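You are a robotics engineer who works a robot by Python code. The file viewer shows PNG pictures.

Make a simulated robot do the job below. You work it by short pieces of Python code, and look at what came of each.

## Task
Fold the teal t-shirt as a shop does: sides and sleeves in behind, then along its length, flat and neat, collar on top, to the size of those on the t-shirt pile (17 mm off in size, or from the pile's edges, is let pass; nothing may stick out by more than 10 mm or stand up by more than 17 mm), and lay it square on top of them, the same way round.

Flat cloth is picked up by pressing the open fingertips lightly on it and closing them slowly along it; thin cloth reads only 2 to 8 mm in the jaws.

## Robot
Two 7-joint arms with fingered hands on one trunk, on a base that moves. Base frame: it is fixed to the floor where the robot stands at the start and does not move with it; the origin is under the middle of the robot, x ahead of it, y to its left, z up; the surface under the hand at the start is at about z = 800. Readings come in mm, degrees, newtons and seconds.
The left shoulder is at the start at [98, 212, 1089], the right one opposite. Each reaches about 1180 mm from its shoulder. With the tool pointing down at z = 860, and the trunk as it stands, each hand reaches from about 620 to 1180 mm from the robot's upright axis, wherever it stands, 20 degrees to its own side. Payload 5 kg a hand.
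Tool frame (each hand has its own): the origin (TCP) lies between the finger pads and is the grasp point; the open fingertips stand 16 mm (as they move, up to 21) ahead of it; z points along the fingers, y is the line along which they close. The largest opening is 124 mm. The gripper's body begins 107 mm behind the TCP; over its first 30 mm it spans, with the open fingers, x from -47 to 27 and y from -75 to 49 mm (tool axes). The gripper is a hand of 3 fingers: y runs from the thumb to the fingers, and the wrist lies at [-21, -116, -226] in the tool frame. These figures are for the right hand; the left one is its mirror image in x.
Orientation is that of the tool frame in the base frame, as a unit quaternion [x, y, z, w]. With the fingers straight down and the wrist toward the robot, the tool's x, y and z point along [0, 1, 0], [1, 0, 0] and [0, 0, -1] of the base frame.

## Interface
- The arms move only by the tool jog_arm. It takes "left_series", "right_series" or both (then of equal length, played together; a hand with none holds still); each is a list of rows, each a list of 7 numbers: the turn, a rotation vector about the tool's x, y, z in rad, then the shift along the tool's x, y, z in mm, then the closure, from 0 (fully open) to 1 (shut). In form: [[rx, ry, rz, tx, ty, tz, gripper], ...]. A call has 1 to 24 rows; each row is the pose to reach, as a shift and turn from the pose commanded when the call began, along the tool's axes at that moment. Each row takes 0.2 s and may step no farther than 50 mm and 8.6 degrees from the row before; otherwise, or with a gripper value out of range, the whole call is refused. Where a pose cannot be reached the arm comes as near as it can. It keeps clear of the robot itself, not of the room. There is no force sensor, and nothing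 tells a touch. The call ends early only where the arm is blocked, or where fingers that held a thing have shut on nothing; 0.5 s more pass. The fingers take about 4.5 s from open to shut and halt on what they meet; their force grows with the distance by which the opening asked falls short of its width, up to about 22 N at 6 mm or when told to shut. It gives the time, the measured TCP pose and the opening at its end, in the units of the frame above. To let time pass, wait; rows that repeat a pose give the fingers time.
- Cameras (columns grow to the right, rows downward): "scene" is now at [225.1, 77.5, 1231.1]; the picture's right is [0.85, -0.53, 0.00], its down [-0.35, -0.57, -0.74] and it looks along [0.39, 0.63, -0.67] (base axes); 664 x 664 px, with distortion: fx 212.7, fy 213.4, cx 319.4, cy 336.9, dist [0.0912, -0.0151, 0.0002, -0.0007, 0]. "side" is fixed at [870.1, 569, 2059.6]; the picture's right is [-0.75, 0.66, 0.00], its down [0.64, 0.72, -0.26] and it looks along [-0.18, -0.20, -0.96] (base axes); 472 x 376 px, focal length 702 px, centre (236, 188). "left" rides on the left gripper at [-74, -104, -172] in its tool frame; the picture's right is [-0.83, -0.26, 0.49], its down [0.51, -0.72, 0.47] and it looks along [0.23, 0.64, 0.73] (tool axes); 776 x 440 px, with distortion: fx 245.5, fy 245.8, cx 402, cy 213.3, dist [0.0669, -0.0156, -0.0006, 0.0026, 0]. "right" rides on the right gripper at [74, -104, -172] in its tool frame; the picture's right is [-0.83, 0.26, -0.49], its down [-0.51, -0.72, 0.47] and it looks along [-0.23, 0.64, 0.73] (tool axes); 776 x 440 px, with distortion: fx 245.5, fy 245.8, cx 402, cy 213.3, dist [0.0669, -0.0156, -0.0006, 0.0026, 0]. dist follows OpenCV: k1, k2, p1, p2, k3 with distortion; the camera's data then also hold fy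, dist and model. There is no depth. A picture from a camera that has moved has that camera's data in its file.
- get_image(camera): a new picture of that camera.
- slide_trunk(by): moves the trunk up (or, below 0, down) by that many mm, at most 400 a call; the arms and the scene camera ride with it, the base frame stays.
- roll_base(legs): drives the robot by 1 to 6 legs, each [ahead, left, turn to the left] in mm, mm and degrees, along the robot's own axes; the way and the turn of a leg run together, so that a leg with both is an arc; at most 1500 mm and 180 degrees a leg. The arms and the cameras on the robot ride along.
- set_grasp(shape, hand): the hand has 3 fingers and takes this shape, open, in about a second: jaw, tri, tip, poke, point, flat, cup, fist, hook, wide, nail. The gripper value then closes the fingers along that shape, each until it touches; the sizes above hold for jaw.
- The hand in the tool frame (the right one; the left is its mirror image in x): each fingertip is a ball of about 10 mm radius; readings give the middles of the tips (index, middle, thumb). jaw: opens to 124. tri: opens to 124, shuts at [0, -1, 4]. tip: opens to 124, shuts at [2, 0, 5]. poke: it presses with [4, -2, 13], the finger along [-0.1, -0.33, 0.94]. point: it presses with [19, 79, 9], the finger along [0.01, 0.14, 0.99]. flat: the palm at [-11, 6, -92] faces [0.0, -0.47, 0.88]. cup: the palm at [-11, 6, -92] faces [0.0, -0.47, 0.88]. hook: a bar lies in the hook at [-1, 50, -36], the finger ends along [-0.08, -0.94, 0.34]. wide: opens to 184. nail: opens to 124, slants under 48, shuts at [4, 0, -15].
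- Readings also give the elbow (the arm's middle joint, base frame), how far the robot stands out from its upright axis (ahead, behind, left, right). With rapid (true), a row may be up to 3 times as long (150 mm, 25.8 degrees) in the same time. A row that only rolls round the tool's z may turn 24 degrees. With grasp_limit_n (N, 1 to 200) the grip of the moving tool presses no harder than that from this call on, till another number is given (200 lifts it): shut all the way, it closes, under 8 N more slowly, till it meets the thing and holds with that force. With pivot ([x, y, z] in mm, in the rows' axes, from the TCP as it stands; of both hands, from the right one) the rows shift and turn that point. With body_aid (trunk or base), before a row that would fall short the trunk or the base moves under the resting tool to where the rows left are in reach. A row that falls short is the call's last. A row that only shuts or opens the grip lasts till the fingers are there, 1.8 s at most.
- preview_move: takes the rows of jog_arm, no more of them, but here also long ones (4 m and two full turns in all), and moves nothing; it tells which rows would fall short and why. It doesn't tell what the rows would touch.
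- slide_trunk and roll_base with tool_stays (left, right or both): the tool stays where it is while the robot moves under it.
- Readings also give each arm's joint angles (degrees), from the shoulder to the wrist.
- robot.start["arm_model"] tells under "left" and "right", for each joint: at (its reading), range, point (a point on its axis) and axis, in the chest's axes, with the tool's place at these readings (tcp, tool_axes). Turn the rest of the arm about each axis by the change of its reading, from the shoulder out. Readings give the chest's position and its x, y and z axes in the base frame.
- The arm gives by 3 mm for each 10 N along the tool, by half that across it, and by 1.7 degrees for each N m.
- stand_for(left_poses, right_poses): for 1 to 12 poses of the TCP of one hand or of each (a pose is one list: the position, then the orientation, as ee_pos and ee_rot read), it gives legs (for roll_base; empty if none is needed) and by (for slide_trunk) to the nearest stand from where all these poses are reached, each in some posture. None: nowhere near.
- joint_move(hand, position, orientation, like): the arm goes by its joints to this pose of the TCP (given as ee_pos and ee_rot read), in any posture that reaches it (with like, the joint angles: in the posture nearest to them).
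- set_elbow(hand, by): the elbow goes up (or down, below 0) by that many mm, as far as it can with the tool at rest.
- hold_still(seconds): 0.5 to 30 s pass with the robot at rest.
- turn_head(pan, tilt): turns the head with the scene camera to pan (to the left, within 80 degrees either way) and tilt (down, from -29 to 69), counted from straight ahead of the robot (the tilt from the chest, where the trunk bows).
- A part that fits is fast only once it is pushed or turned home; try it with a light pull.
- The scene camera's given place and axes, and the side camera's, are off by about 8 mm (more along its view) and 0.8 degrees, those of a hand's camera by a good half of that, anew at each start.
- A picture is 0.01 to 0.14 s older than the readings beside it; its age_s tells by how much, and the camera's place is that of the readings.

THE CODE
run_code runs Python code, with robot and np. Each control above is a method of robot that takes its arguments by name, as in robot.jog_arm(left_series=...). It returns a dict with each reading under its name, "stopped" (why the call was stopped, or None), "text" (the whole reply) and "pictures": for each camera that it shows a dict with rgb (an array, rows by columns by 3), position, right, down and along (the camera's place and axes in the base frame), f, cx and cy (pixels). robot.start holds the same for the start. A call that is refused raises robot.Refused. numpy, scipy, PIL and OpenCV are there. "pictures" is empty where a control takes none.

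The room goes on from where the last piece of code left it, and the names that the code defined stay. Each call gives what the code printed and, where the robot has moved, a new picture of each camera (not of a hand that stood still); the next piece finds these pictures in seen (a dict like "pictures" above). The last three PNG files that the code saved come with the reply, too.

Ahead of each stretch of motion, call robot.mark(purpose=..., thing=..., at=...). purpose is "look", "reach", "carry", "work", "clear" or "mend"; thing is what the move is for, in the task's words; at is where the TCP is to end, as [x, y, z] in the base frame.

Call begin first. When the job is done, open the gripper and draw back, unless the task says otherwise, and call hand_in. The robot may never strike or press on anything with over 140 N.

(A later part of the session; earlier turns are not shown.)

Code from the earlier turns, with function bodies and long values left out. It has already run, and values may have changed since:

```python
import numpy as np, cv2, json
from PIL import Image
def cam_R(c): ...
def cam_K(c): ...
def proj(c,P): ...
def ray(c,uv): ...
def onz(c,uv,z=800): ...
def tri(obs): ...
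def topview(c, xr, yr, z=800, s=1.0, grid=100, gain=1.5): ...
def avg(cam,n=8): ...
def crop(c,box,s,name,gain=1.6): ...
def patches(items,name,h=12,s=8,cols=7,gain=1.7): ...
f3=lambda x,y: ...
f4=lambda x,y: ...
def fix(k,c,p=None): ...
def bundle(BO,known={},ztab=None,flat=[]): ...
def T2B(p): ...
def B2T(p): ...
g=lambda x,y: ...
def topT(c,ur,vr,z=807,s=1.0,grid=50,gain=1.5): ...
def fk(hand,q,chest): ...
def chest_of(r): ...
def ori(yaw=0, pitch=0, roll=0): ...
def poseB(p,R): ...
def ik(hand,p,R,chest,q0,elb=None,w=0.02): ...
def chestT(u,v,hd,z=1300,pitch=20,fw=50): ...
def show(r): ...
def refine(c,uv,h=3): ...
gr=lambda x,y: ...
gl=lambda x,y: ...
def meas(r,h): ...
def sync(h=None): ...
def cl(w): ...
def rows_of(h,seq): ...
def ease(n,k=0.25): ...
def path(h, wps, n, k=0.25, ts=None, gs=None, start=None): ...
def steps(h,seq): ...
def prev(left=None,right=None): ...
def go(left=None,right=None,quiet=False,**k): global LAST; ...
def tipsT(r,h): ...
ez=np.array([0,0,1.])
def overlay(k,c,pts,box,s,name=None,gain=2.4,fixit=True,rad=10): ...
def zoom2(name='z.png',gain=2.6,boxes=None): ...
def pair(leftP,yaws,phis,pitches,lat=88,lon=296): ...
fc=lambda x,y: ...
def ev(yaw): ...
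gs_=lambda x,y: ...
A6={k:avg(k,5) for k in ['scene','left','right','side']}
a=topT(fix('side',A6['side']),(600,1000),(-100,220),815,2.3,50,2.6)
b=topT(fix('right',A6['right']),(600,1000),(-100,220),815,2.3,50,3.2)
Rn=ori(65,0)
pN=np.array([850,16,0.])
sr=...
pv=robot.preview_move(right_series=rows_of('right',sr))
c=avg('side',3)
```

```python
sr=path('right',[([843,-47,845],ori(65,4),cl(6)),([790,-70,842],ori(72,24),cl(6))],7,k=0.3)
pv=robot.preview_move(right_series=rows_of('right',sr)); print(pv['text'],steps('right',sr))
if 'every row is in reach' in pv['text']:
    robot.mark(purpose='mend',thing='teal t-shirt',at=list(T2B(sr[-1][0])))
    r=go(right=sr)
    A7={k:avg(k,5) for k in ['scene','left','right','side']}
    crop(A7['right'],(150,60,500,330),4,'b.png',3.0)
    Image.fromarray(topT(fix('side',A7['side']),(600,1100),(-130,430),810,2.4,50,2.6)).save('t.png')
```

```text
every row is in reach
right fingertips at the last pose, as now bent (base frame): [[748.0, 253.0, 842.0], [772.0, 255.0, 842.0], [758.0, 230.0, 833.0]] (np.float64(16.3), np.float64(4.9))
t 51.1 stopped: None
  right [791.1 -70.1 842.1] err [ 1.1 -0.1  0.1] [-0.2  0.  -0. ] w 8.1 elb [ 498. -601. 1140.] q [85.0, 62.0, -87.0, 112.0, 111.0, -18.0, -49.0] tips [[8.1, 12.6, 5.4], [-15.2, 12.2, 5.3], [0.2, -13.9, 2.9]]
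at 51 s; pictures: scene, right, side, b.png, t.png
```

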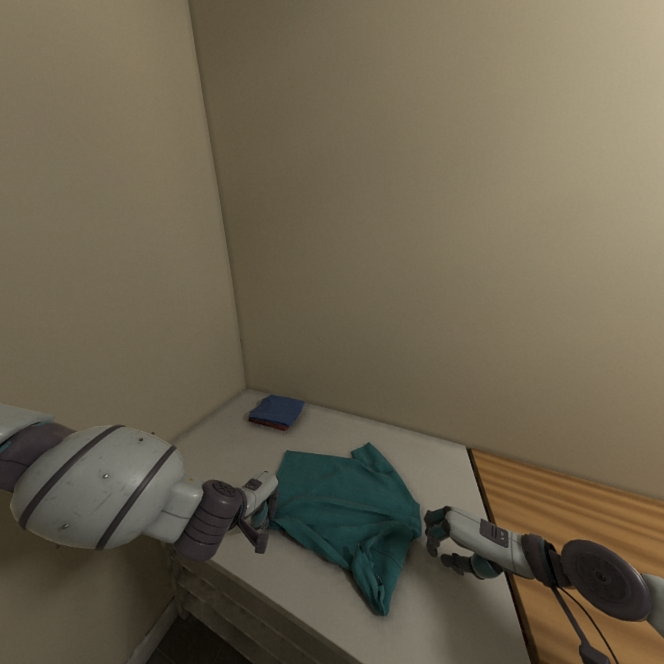

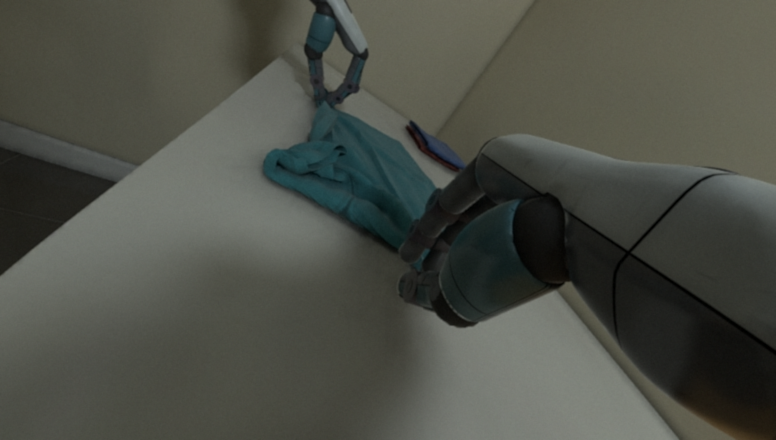

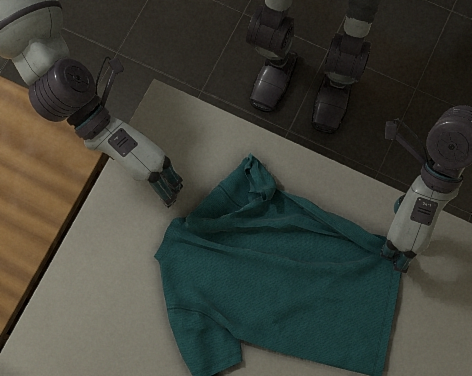

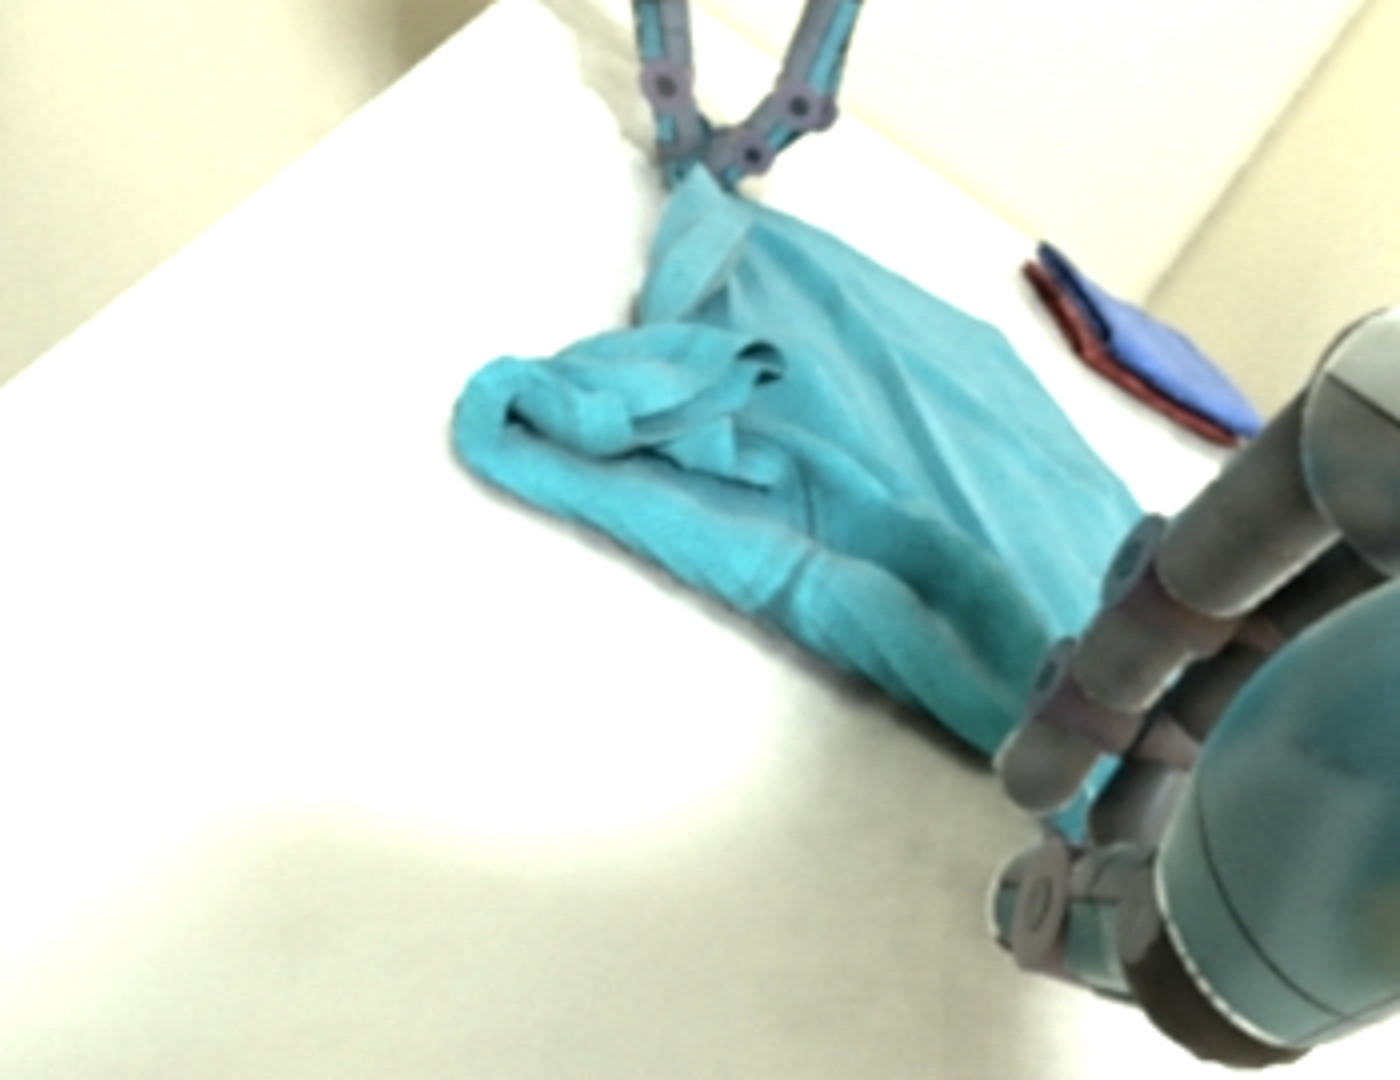

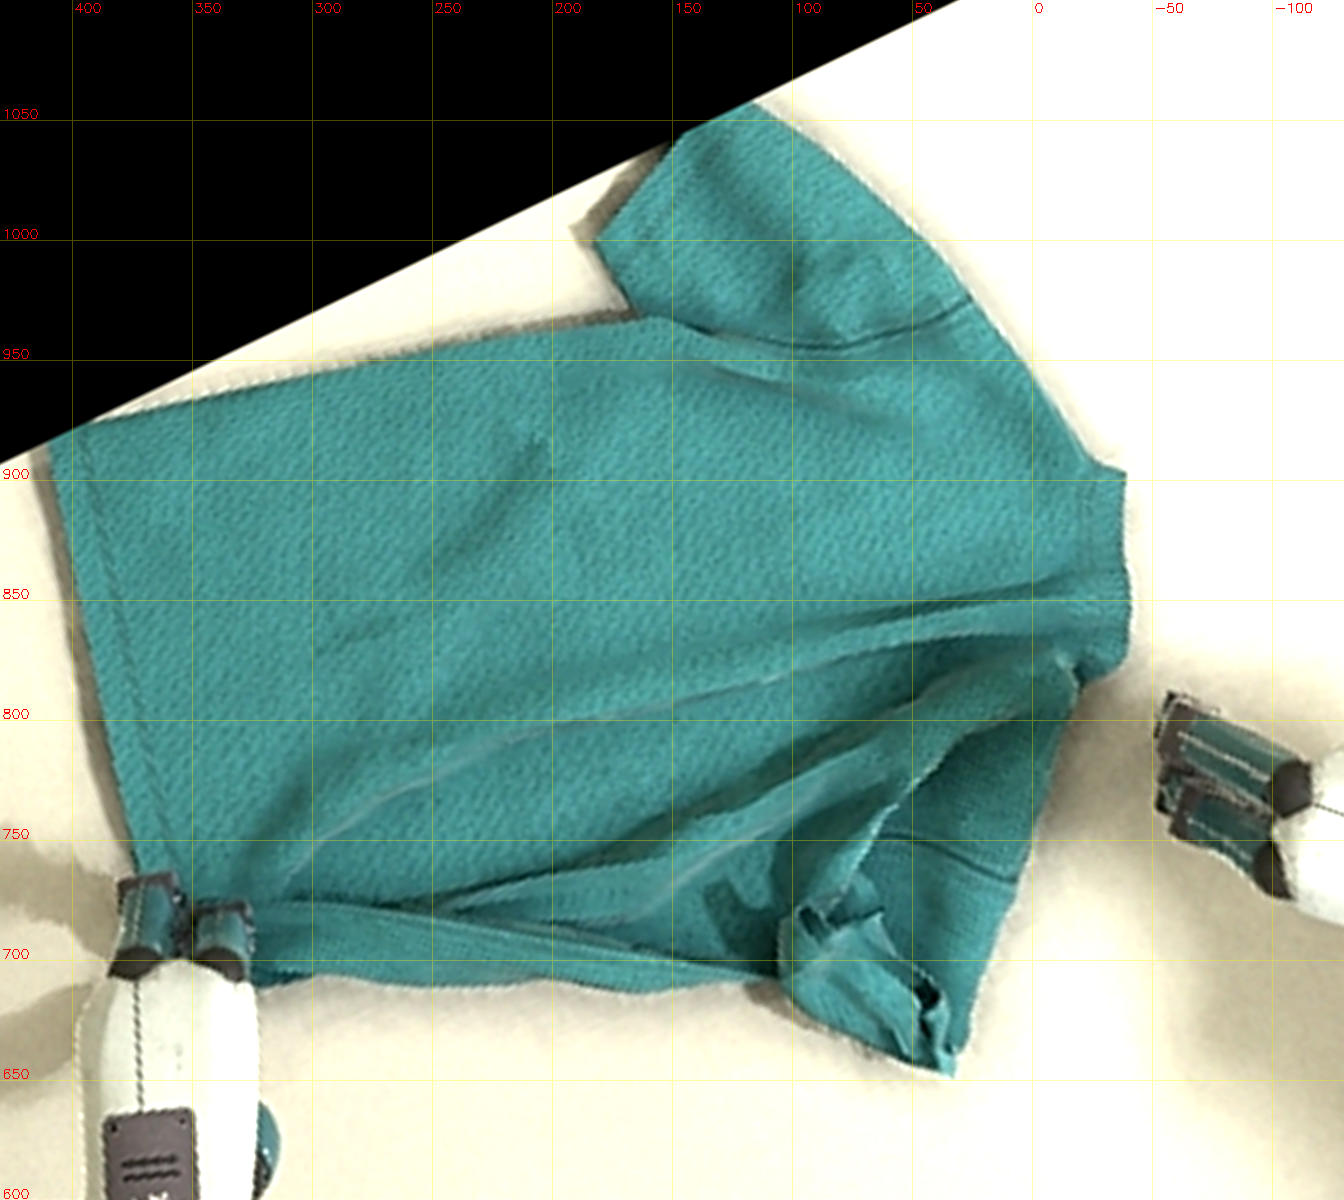

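```python
Rn=ori(72,22); th=np.array([0,-30.5,3.7])
def tcp_for(pt,R,off): return np.asarray(pt,float)-R@off
robot.mark(purpose='mend',thing='teal t-shirt',at=list(T2B(tcp_for([819,-25,811.5],Rn,th))))
sr=path('right',[(tcp_for([819,-33,836],Rn,th),Rn,cl(40)),(tcp_for([819,-26,811.5],Rn,th),Rn,cl(40))],8,k=0.3,ts=[0,0.65,1],gs=cl(40))
r=go(right=sr); print(tipsT(r,'right').round(1))
c=avg('right',3); crop(c,(250,140,520,380),4.5,'b.png',3.0)
```

```text
t 53.1 stopped: None
  right [827.5  -2.2 829.9] err [ 0.1 -1.8  3.5] [-0.2  0.2  0.1] w 40.8 elb [ 568. -544. 1143.] q [93.0, 52.0, -95.0, 106.0, 101.0, -16.0, -35.0] tips [[7.4, 29.8, 4.5], [-16.4, 30.0, 5.2], [-1.0, -29.3, 2.9]]
[[829.4  28.  836.8]
 [852.2  21.1 836.1]
 [820.3 -27.4 816.4]]
at 53 s; pictures: scene, right, side, b.png
```

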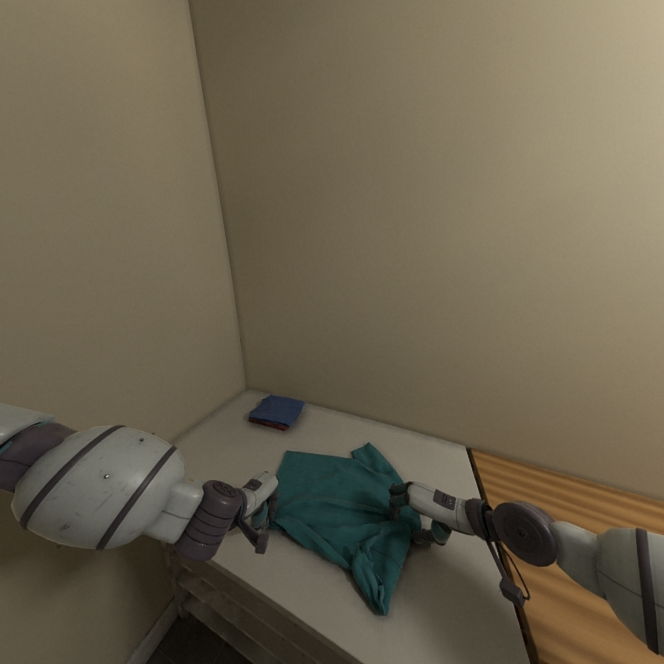

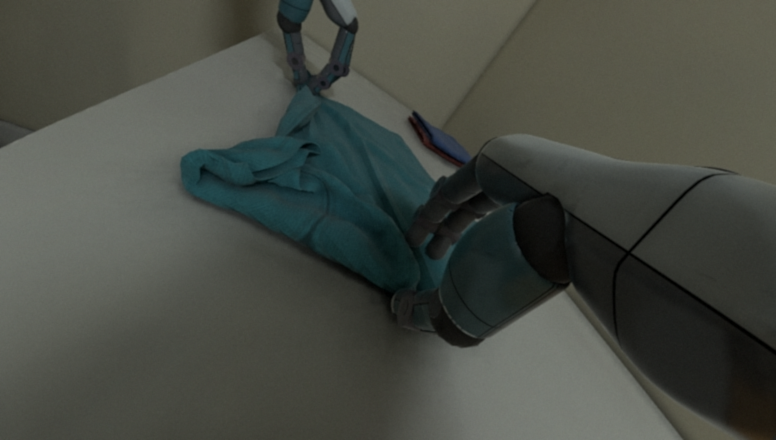

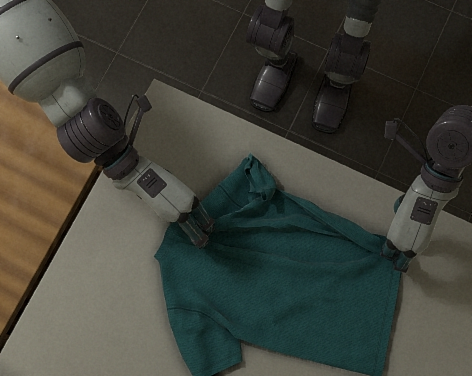

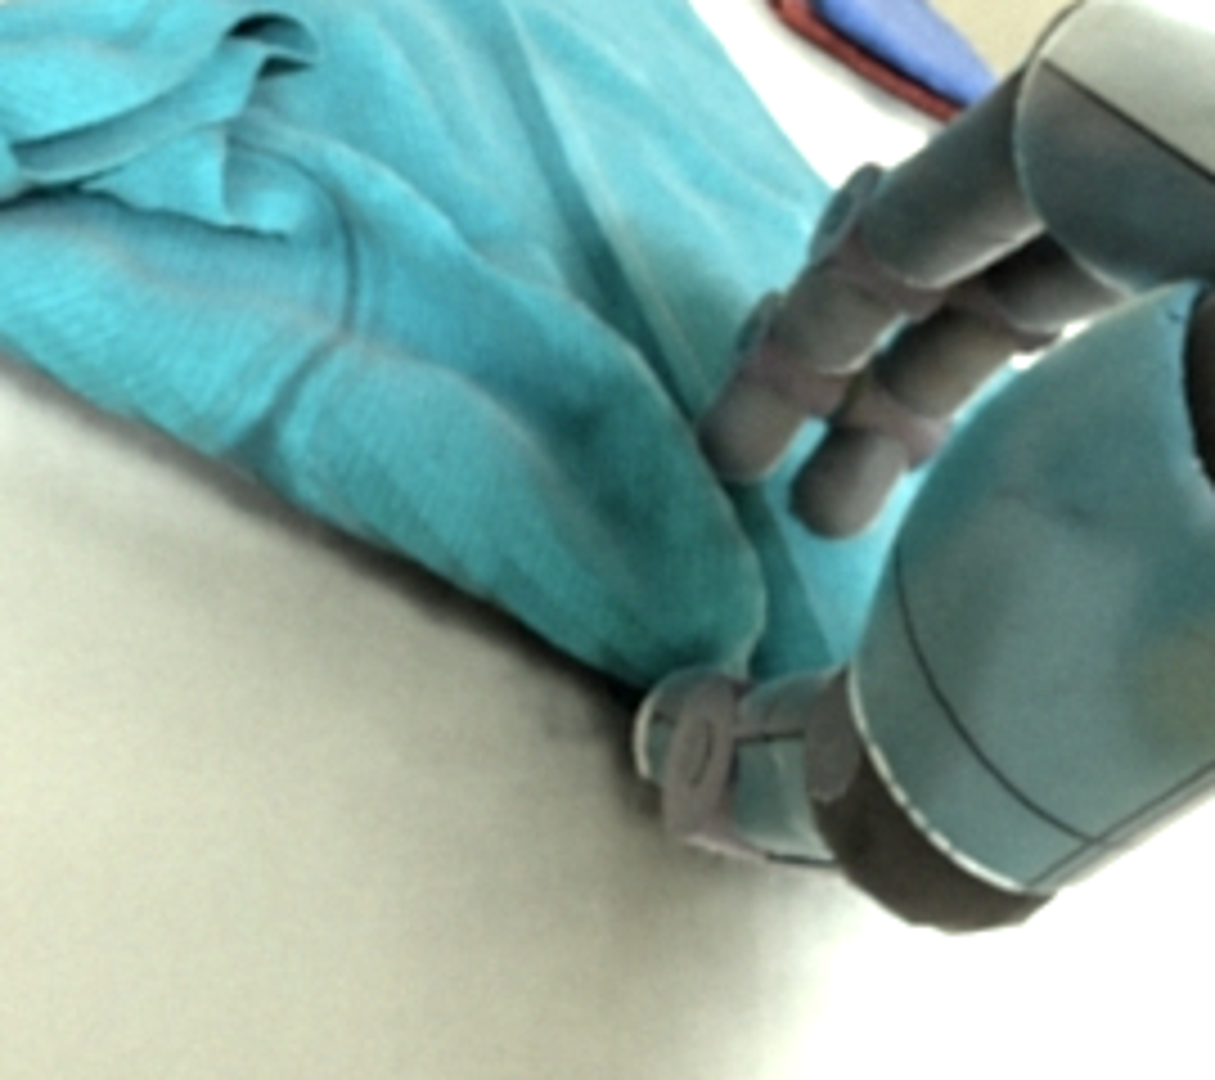

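```python
R2=ori(80,22)
robot.mark(purpose='work',thing='teal t-shirt',at=list(T2B(tcp_for([790,-67,813],R2,th))))
s1=path('right',[(tcp_for([790,-67,813],R2,th),R2,cl(40))],7,k=0.3)
s2=path('right',[(tcp_for([788,-70,840],R2,th),R2,cl(40)),(tcp_for([765,-105,850],ori(72,20),th),ori(72,20),cl(40))],5,k=0.3,start=s1[-1])
r=go(right=s1+s2)
A7={k:avg(k,5) for k in ['right','side']}
crop(A7['right'],(150,60,500,330),4,'b.png',3.0)
Image.fromarray(topT(fix('side',A7['side']),(600,1100),(-130,430),810,2.4,50,2.6)).save('t.png')
```

```text
t 56.0 stopped: None
  right [774.7 -78.3 863.8] err [ 1.2  0.6 -0.1] [-0.   0.1  0.2] w 40.8 elb [ 497. -609. 1170.] q [92.0, 64.0, -92.0, 116.0, 102.0, -20.0, -37.0] tips [[7.4, 29.8, 4.5], [-16.4, 30.0, 5.2], [0.1, -30.7, 4.2]]
at 56 s; pictures: scene, right, side, b.png, t.png
```

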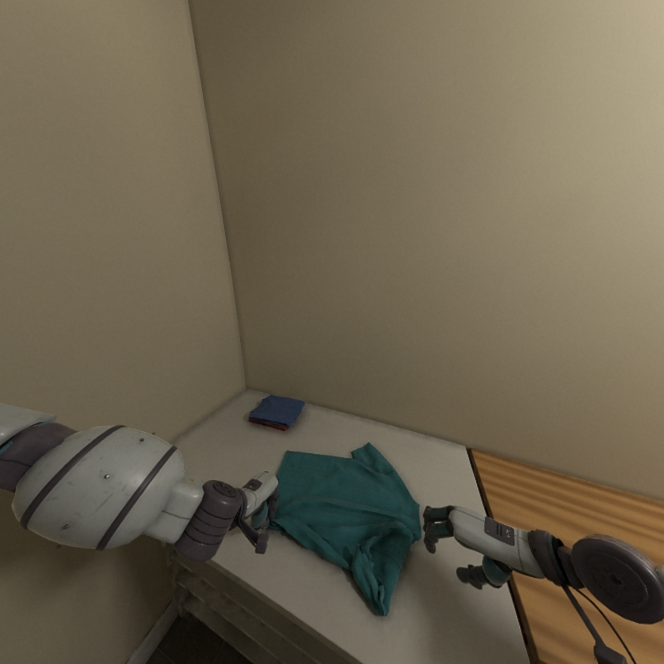

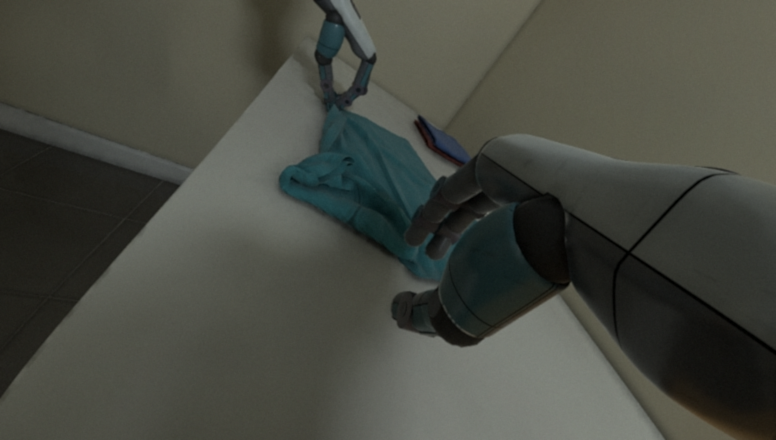

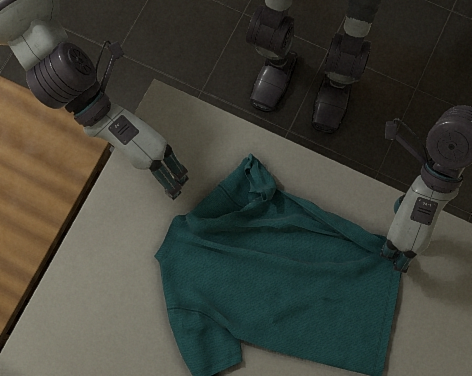

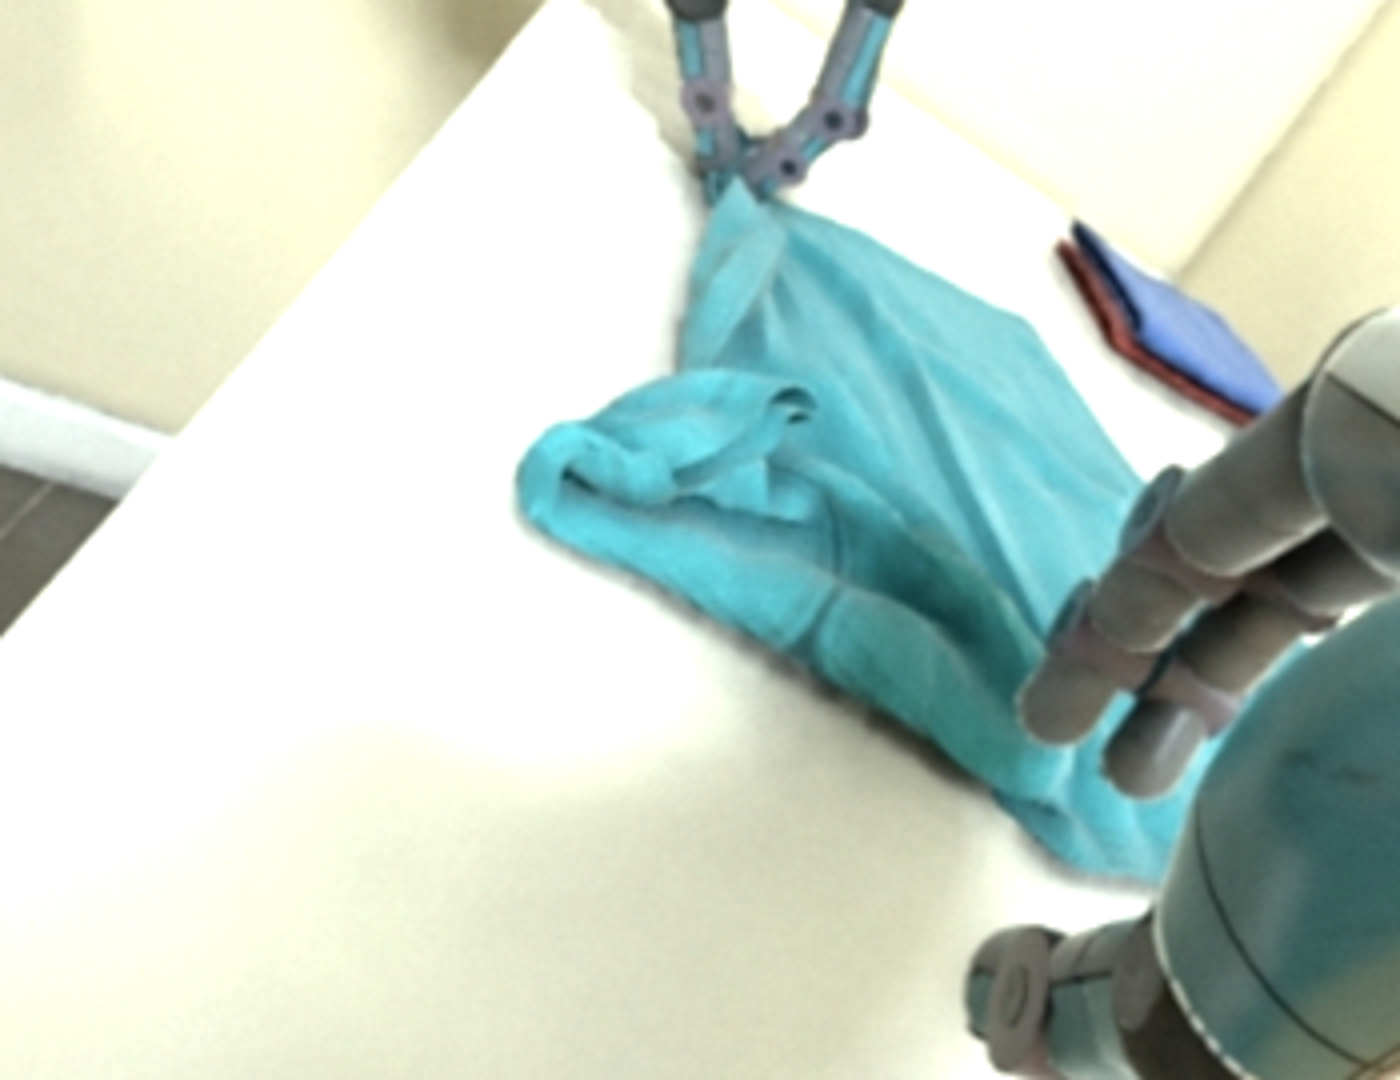

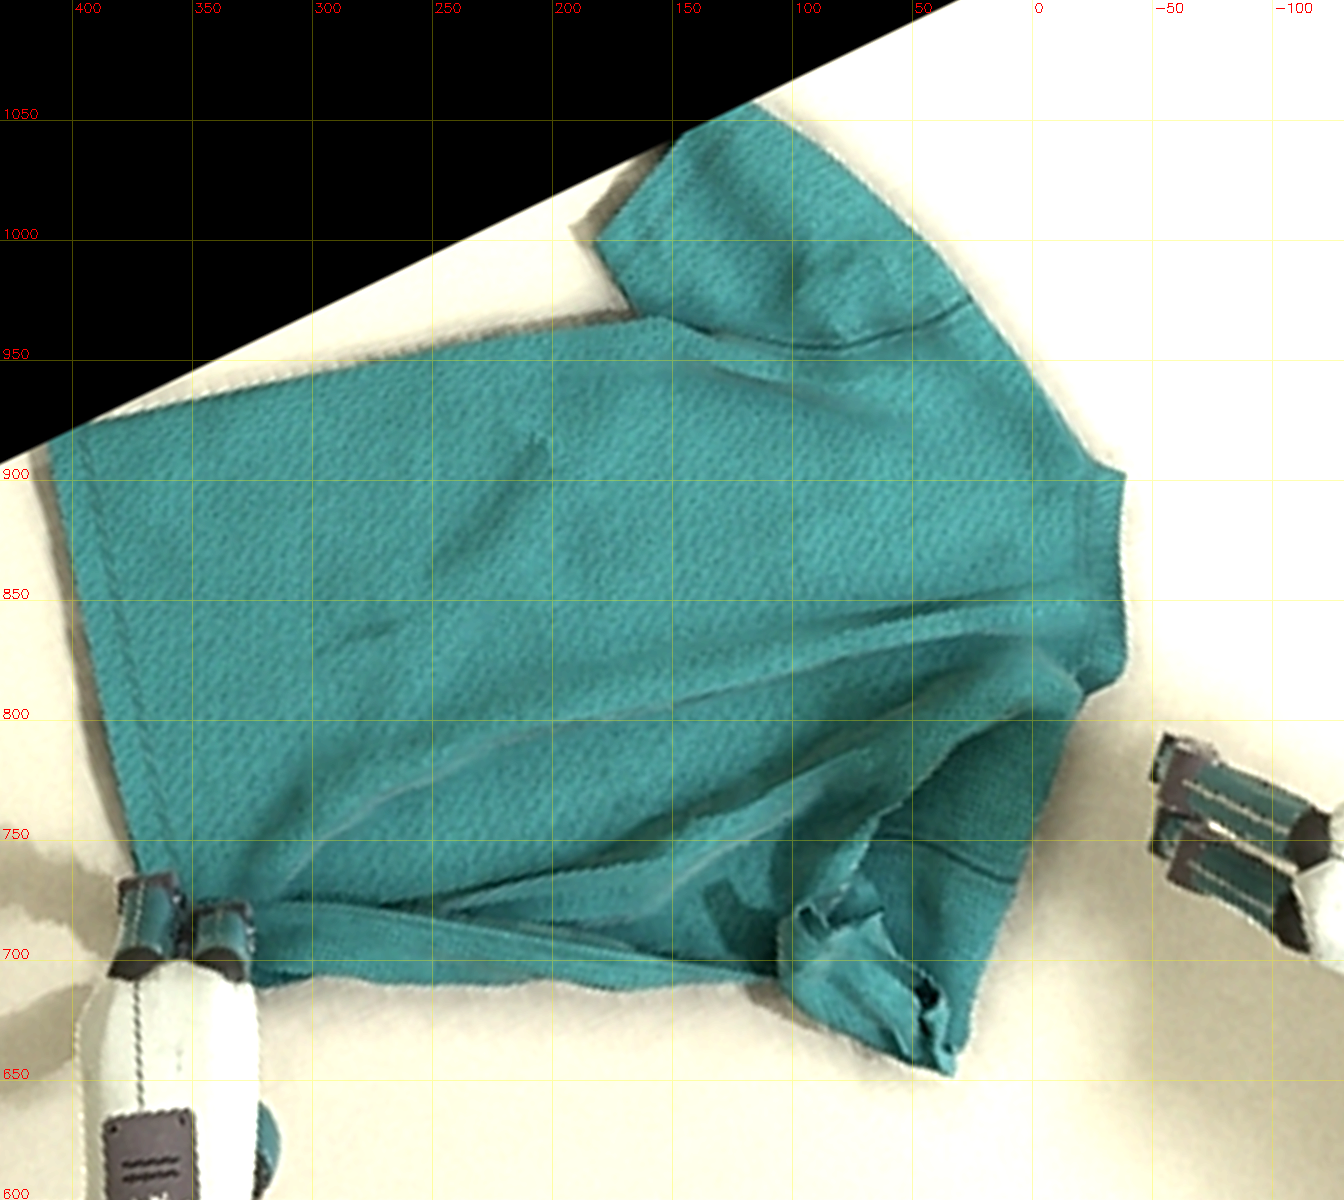

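```python
Rn=ori(43,0); pN=np.array([788,22,0.])
robot.mark(purpose='mend',thing='teal t-shirt',at=list(T2B(pN+ez*825)))
s1=path('right',[([784,5,868],ori(48,4),cl(30)),(pN+ez*850,Rn,cl(30)),(pN+ez*825,Rn,cl(30))],11,k=0.3,ts=[0,0.6,0.8,1],gs=cl(30))
s2=path('right',[(pN+ez*825,Rn,1.0)],7,k=0,start=s1[-1])
r=go(right=s1+s2+s2[-1:])
c=avg('right',3); crop(c,(200,100,520,380),4,'b.png',3.0)
```

```text
t 60.8 stopped: None
  right [788.8  21.7 824.5] err [ 0.8 -0.3 -0.5] [-0.1 -0.1  0.4] w 7.8 elb [ 603. -495. 1120.] q [91.0, 45.0, -90.0, 117.0, 42.0, -54.0, 45.0] tips [[8.2, 11.7, 3.9], [-14.5, 9.5, 3.3], [2.3, -6.3, 0.7]]
at 61 s; pictures: scene, right, side, b.png
```

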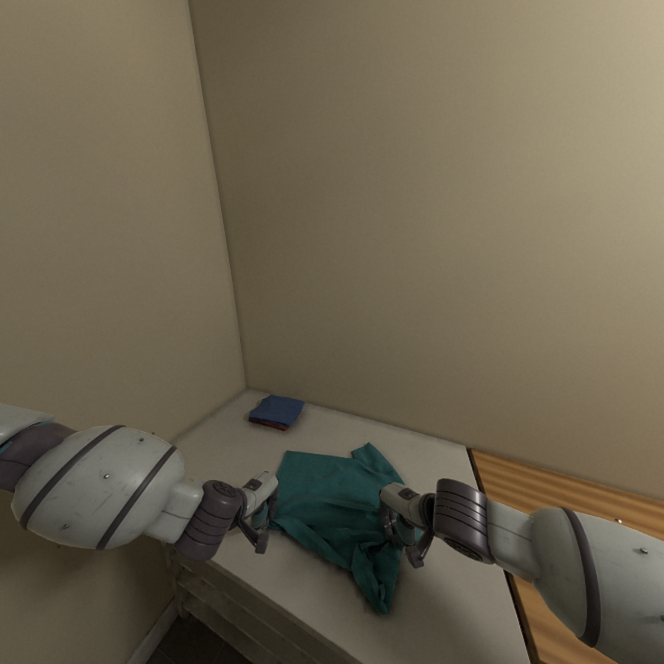

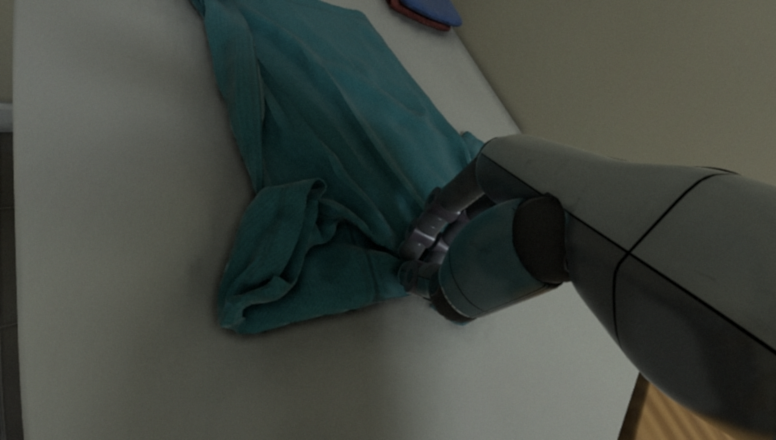

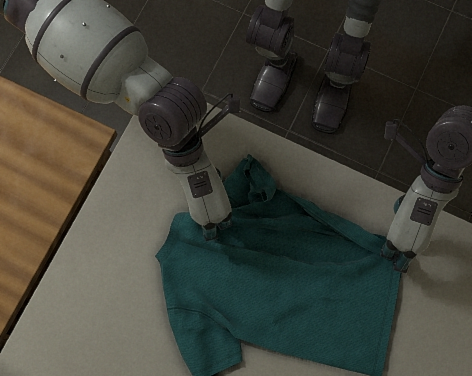

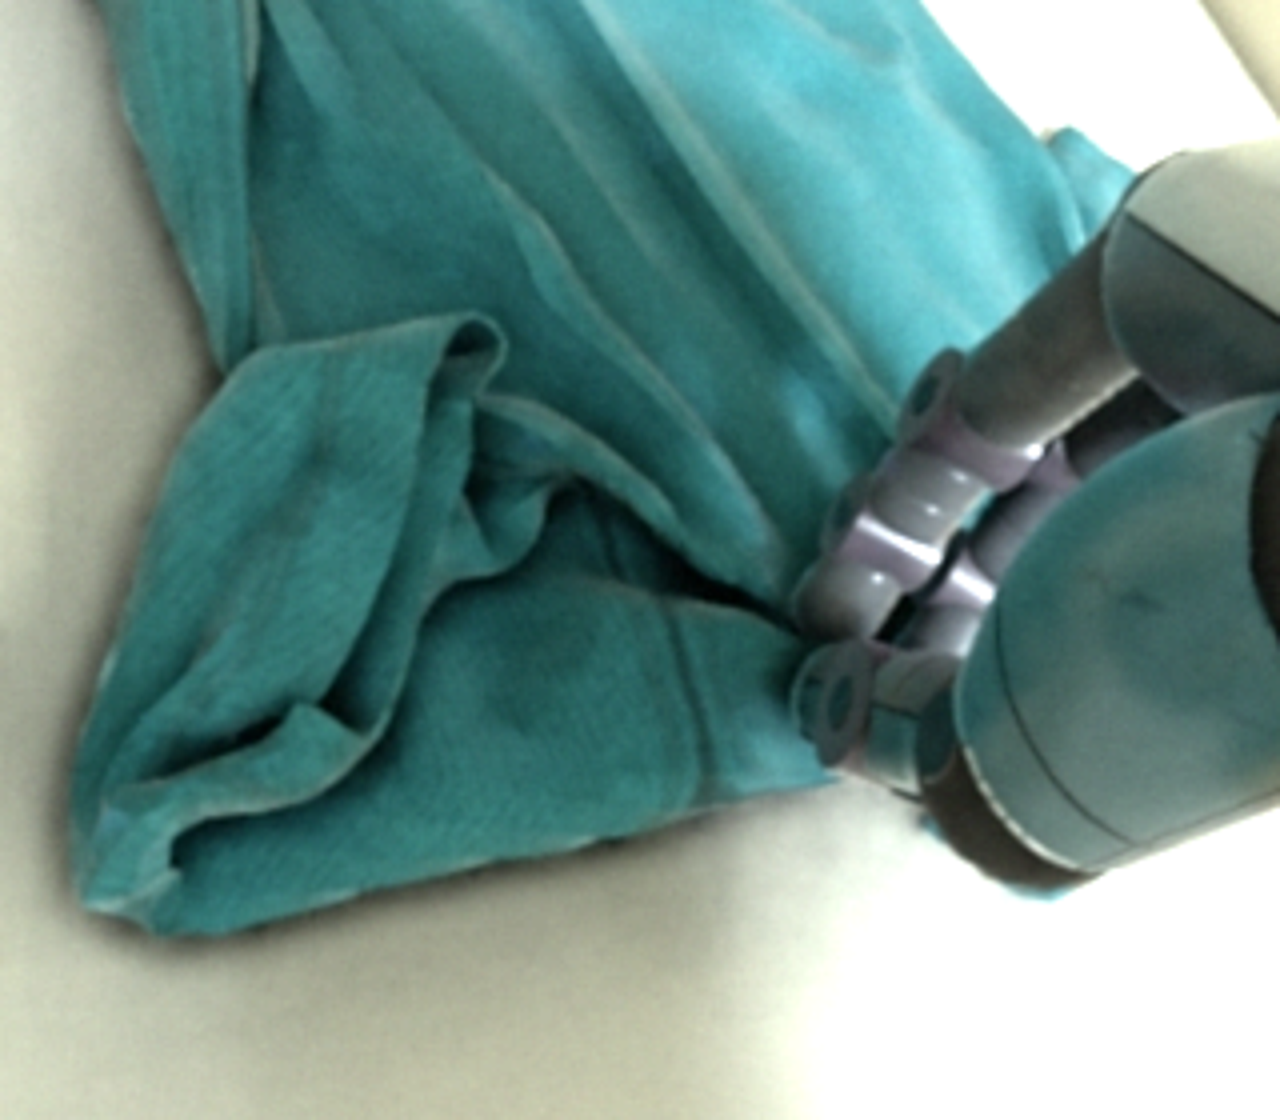

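```python
robot.mark(purpose='mend',thing='teal t-shirt',at=list(T2B([776,27,897])))
r=go(right=path('right',[([776,27,897],ori(48,8),1.0)],7,k=0.3))
A8={k:avg(k,4) for k in ['scene','right','side']}
crop(A8['right'],(200,100,560,440),3.2,'b.png',3.0)
crop(A8['scene'],(320,440,470,630),6,'c.png',2.6)
crop(A8['side'],(110,100,440,376),4.2,'a.png',2.6)
```

```text
t 62.6 stopped: None
  right [776.8  26.9 896.3] err [ 0.8 -0.1 -0.7] [-0.1  0.3  0.2] w 8.1 elb [ 587. -523. 1144.] q [94.0, 49.0, -88.0, 124.0, 42.0, -50.0, 44.0] tips [[6.6, 12.9, 3.8], [-16.4, 10.1, 2.9], [2.2, -5.9, 1.1]]
at 63 s; pictures: scene, right, side, b.png, c.png, a.png
```

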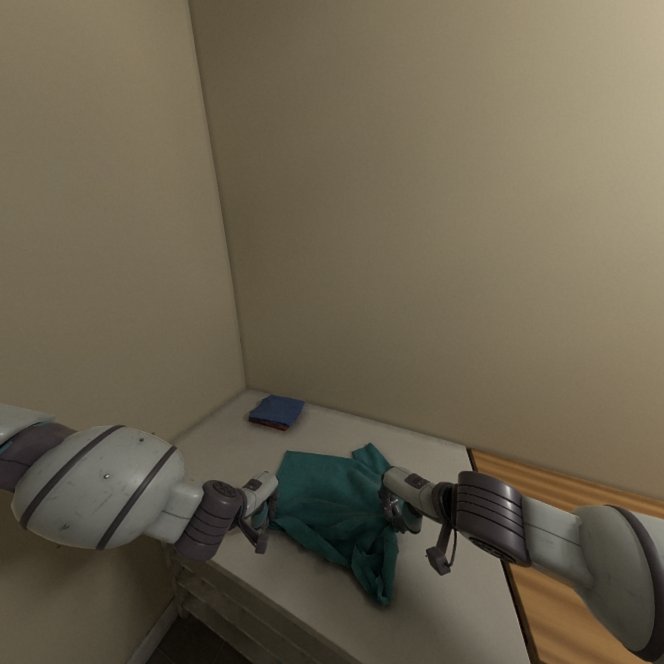

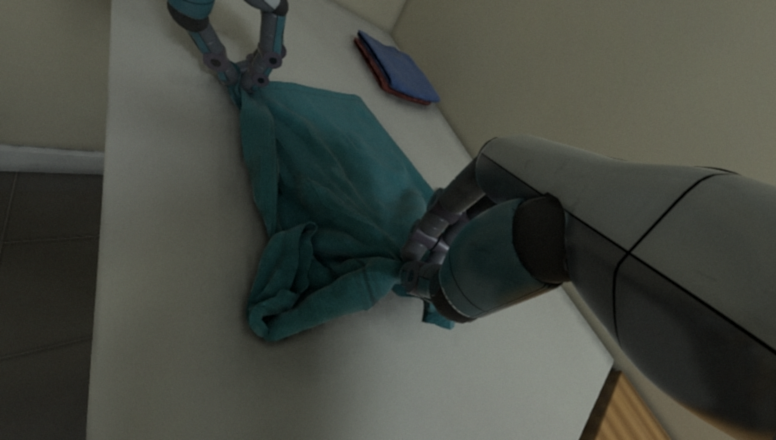

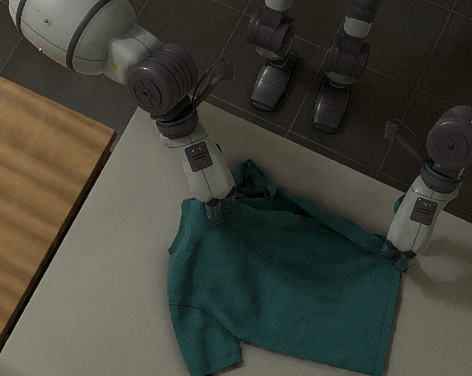

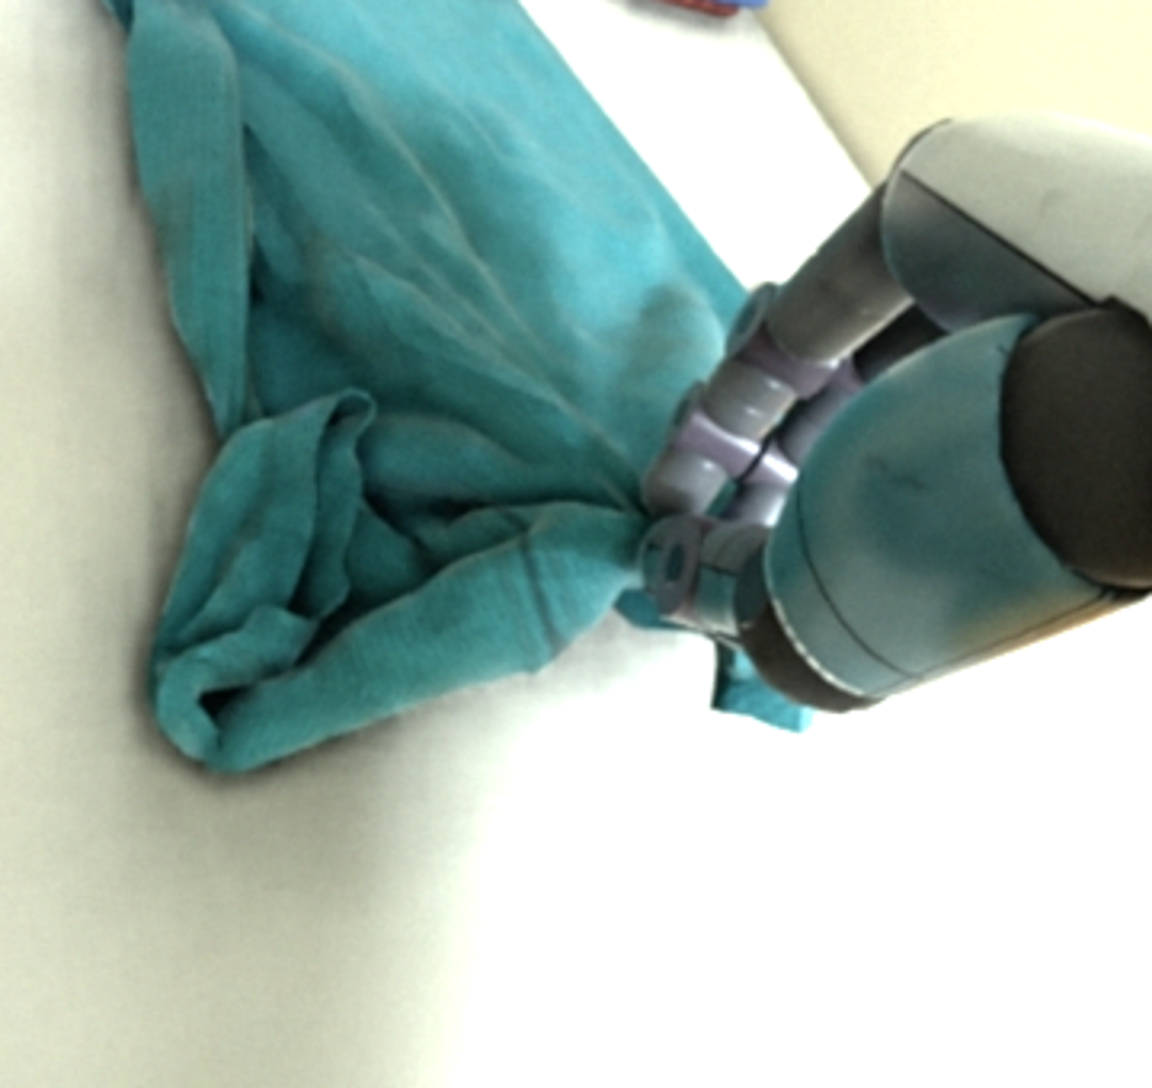

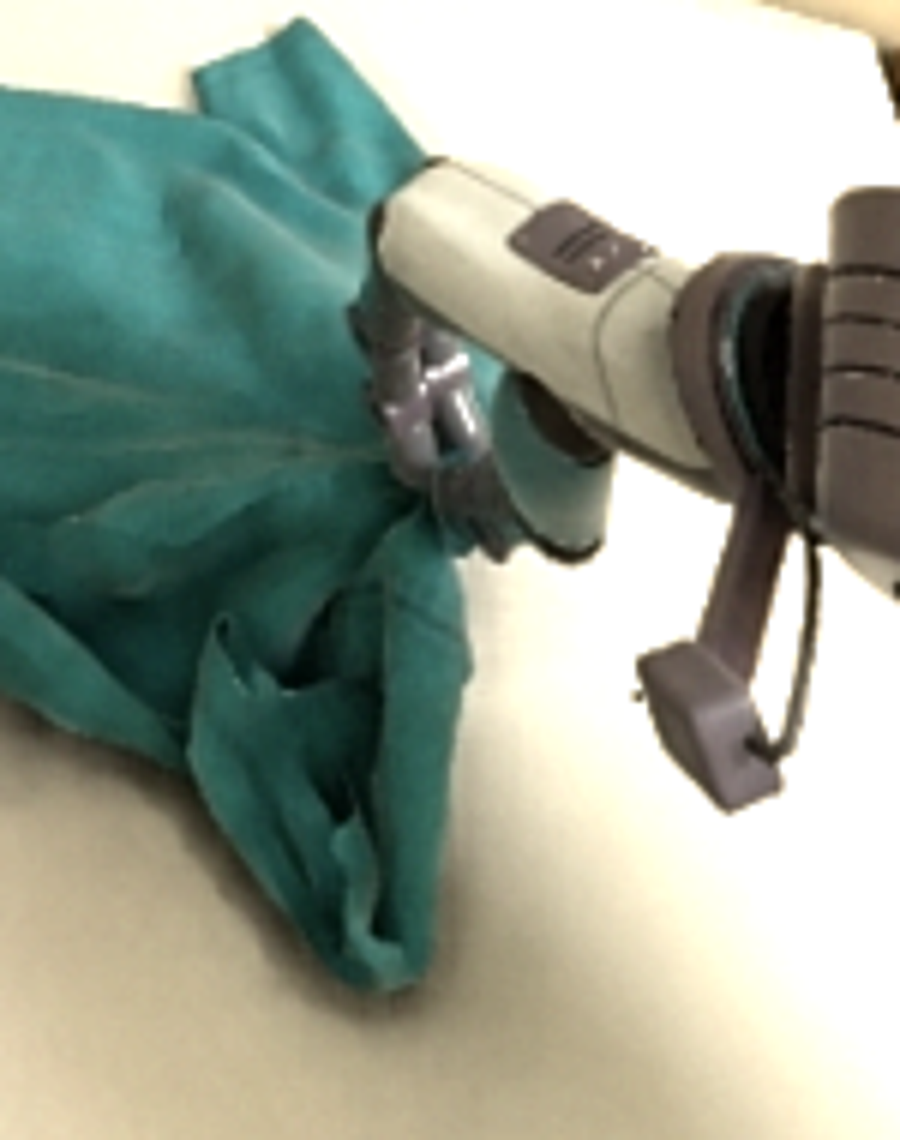

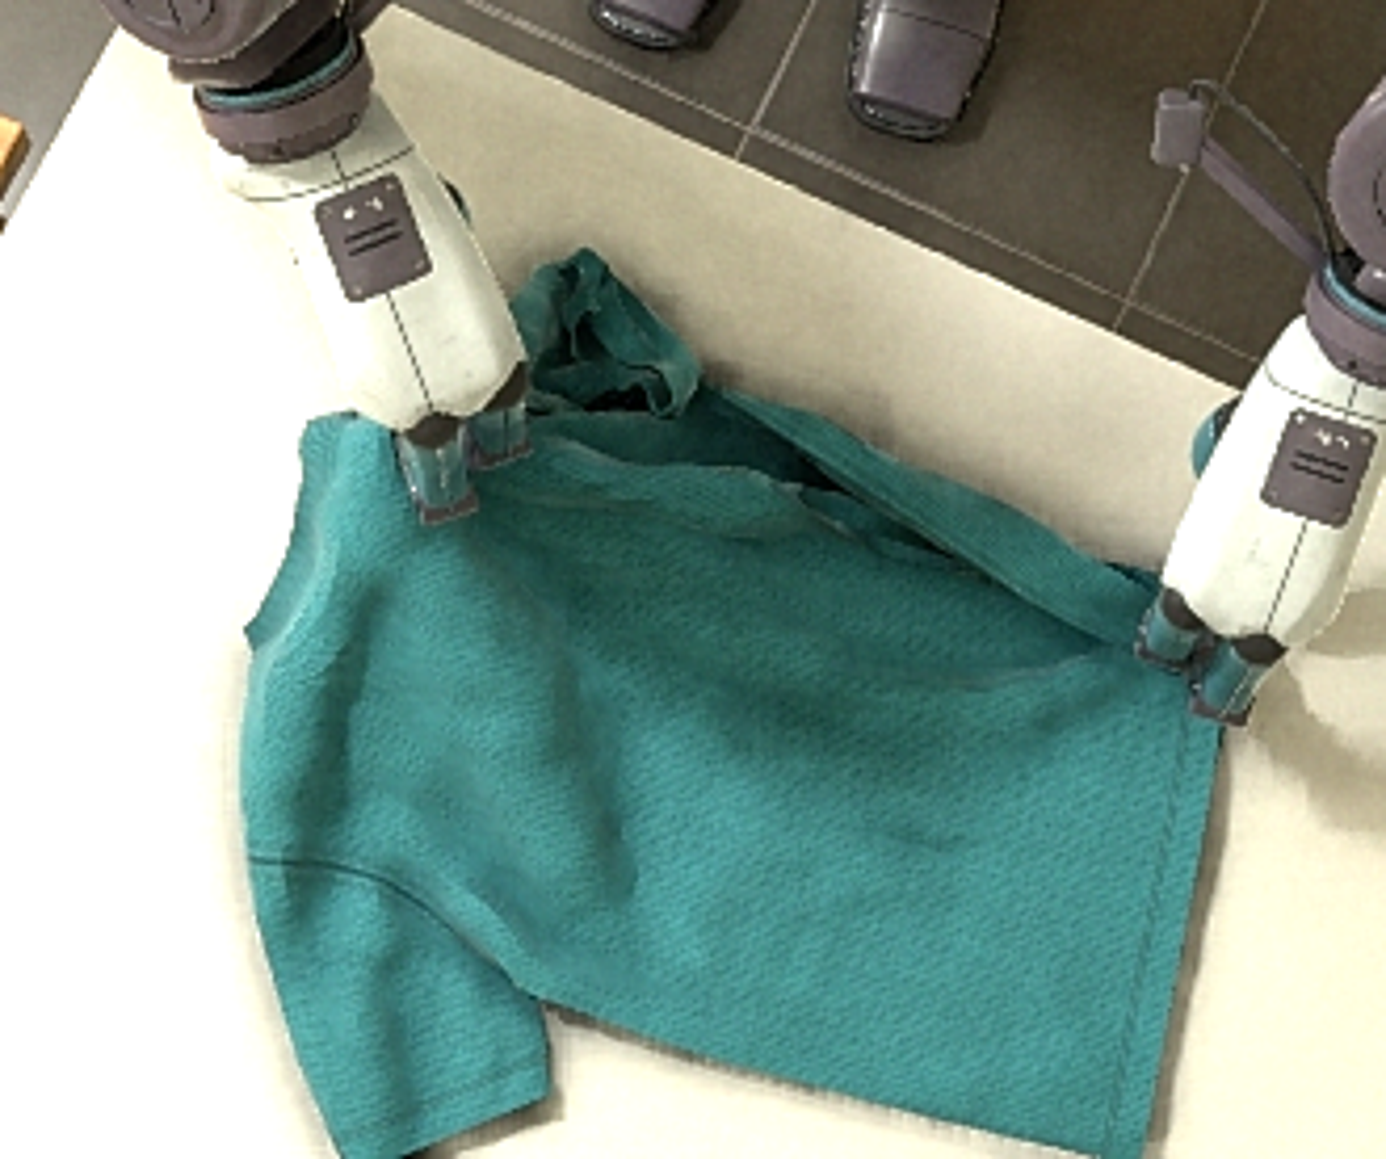

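```python
Rn=ori(55,4); yt=Rn[:,1]*np.array([1,1,0])
robot.mark(purpose='mend',thing='teal t-shirt',at=list(T2B([760,48,826])))
s1=path('right',[([764,24,868],ori(52,8),1.0),([760,38,843],Rn,1.0),([760,48,826],Rn,1.0)],8,k=0.3)
s2=path('right',[(np.array([760,48,826])-16*yt,Rn,cl(34))],7,k=0,start=s1[-1])
s3=path('right',[(s2[-1][0]+[-3,-6,45],Rn,cl(36)),([735,-75,885],ori(60,5),cl(20))],8,k=0.3,start=s2[-1])
r=go(right=s1+s2+s3)
def look(box=(120,40,520,400),s=3.2):
    global AA
    AA={k:avg(k,4) for k in ['scene','left','right','side']}
    crop(AA['right'],box,s,'b.png',3.0)
    Image.fromarray(topT(fix('side',AA['side']),(580,1080),(-130,450),810,2.4,50,2.6)).save('t.png')
look()
```

```text
t 67.9 stopped: None
  right [735.3 -76.  884.6] err [ 0.3 -1.  -0.4] [ 0.2 -0.2 -0.1] w 21.6 elb [ 514. -602. 1191.] q [98.0, 63.0, -94.0, 127.0, 60.0, -38.0, 18.0] tips [[8.6, 16.9, 2.8], [-16.0, 19.6, 4.0], [0.9, -17.2, 1.4]]
at 68 s; pictures: scene, right, side, b.png, t.png
```

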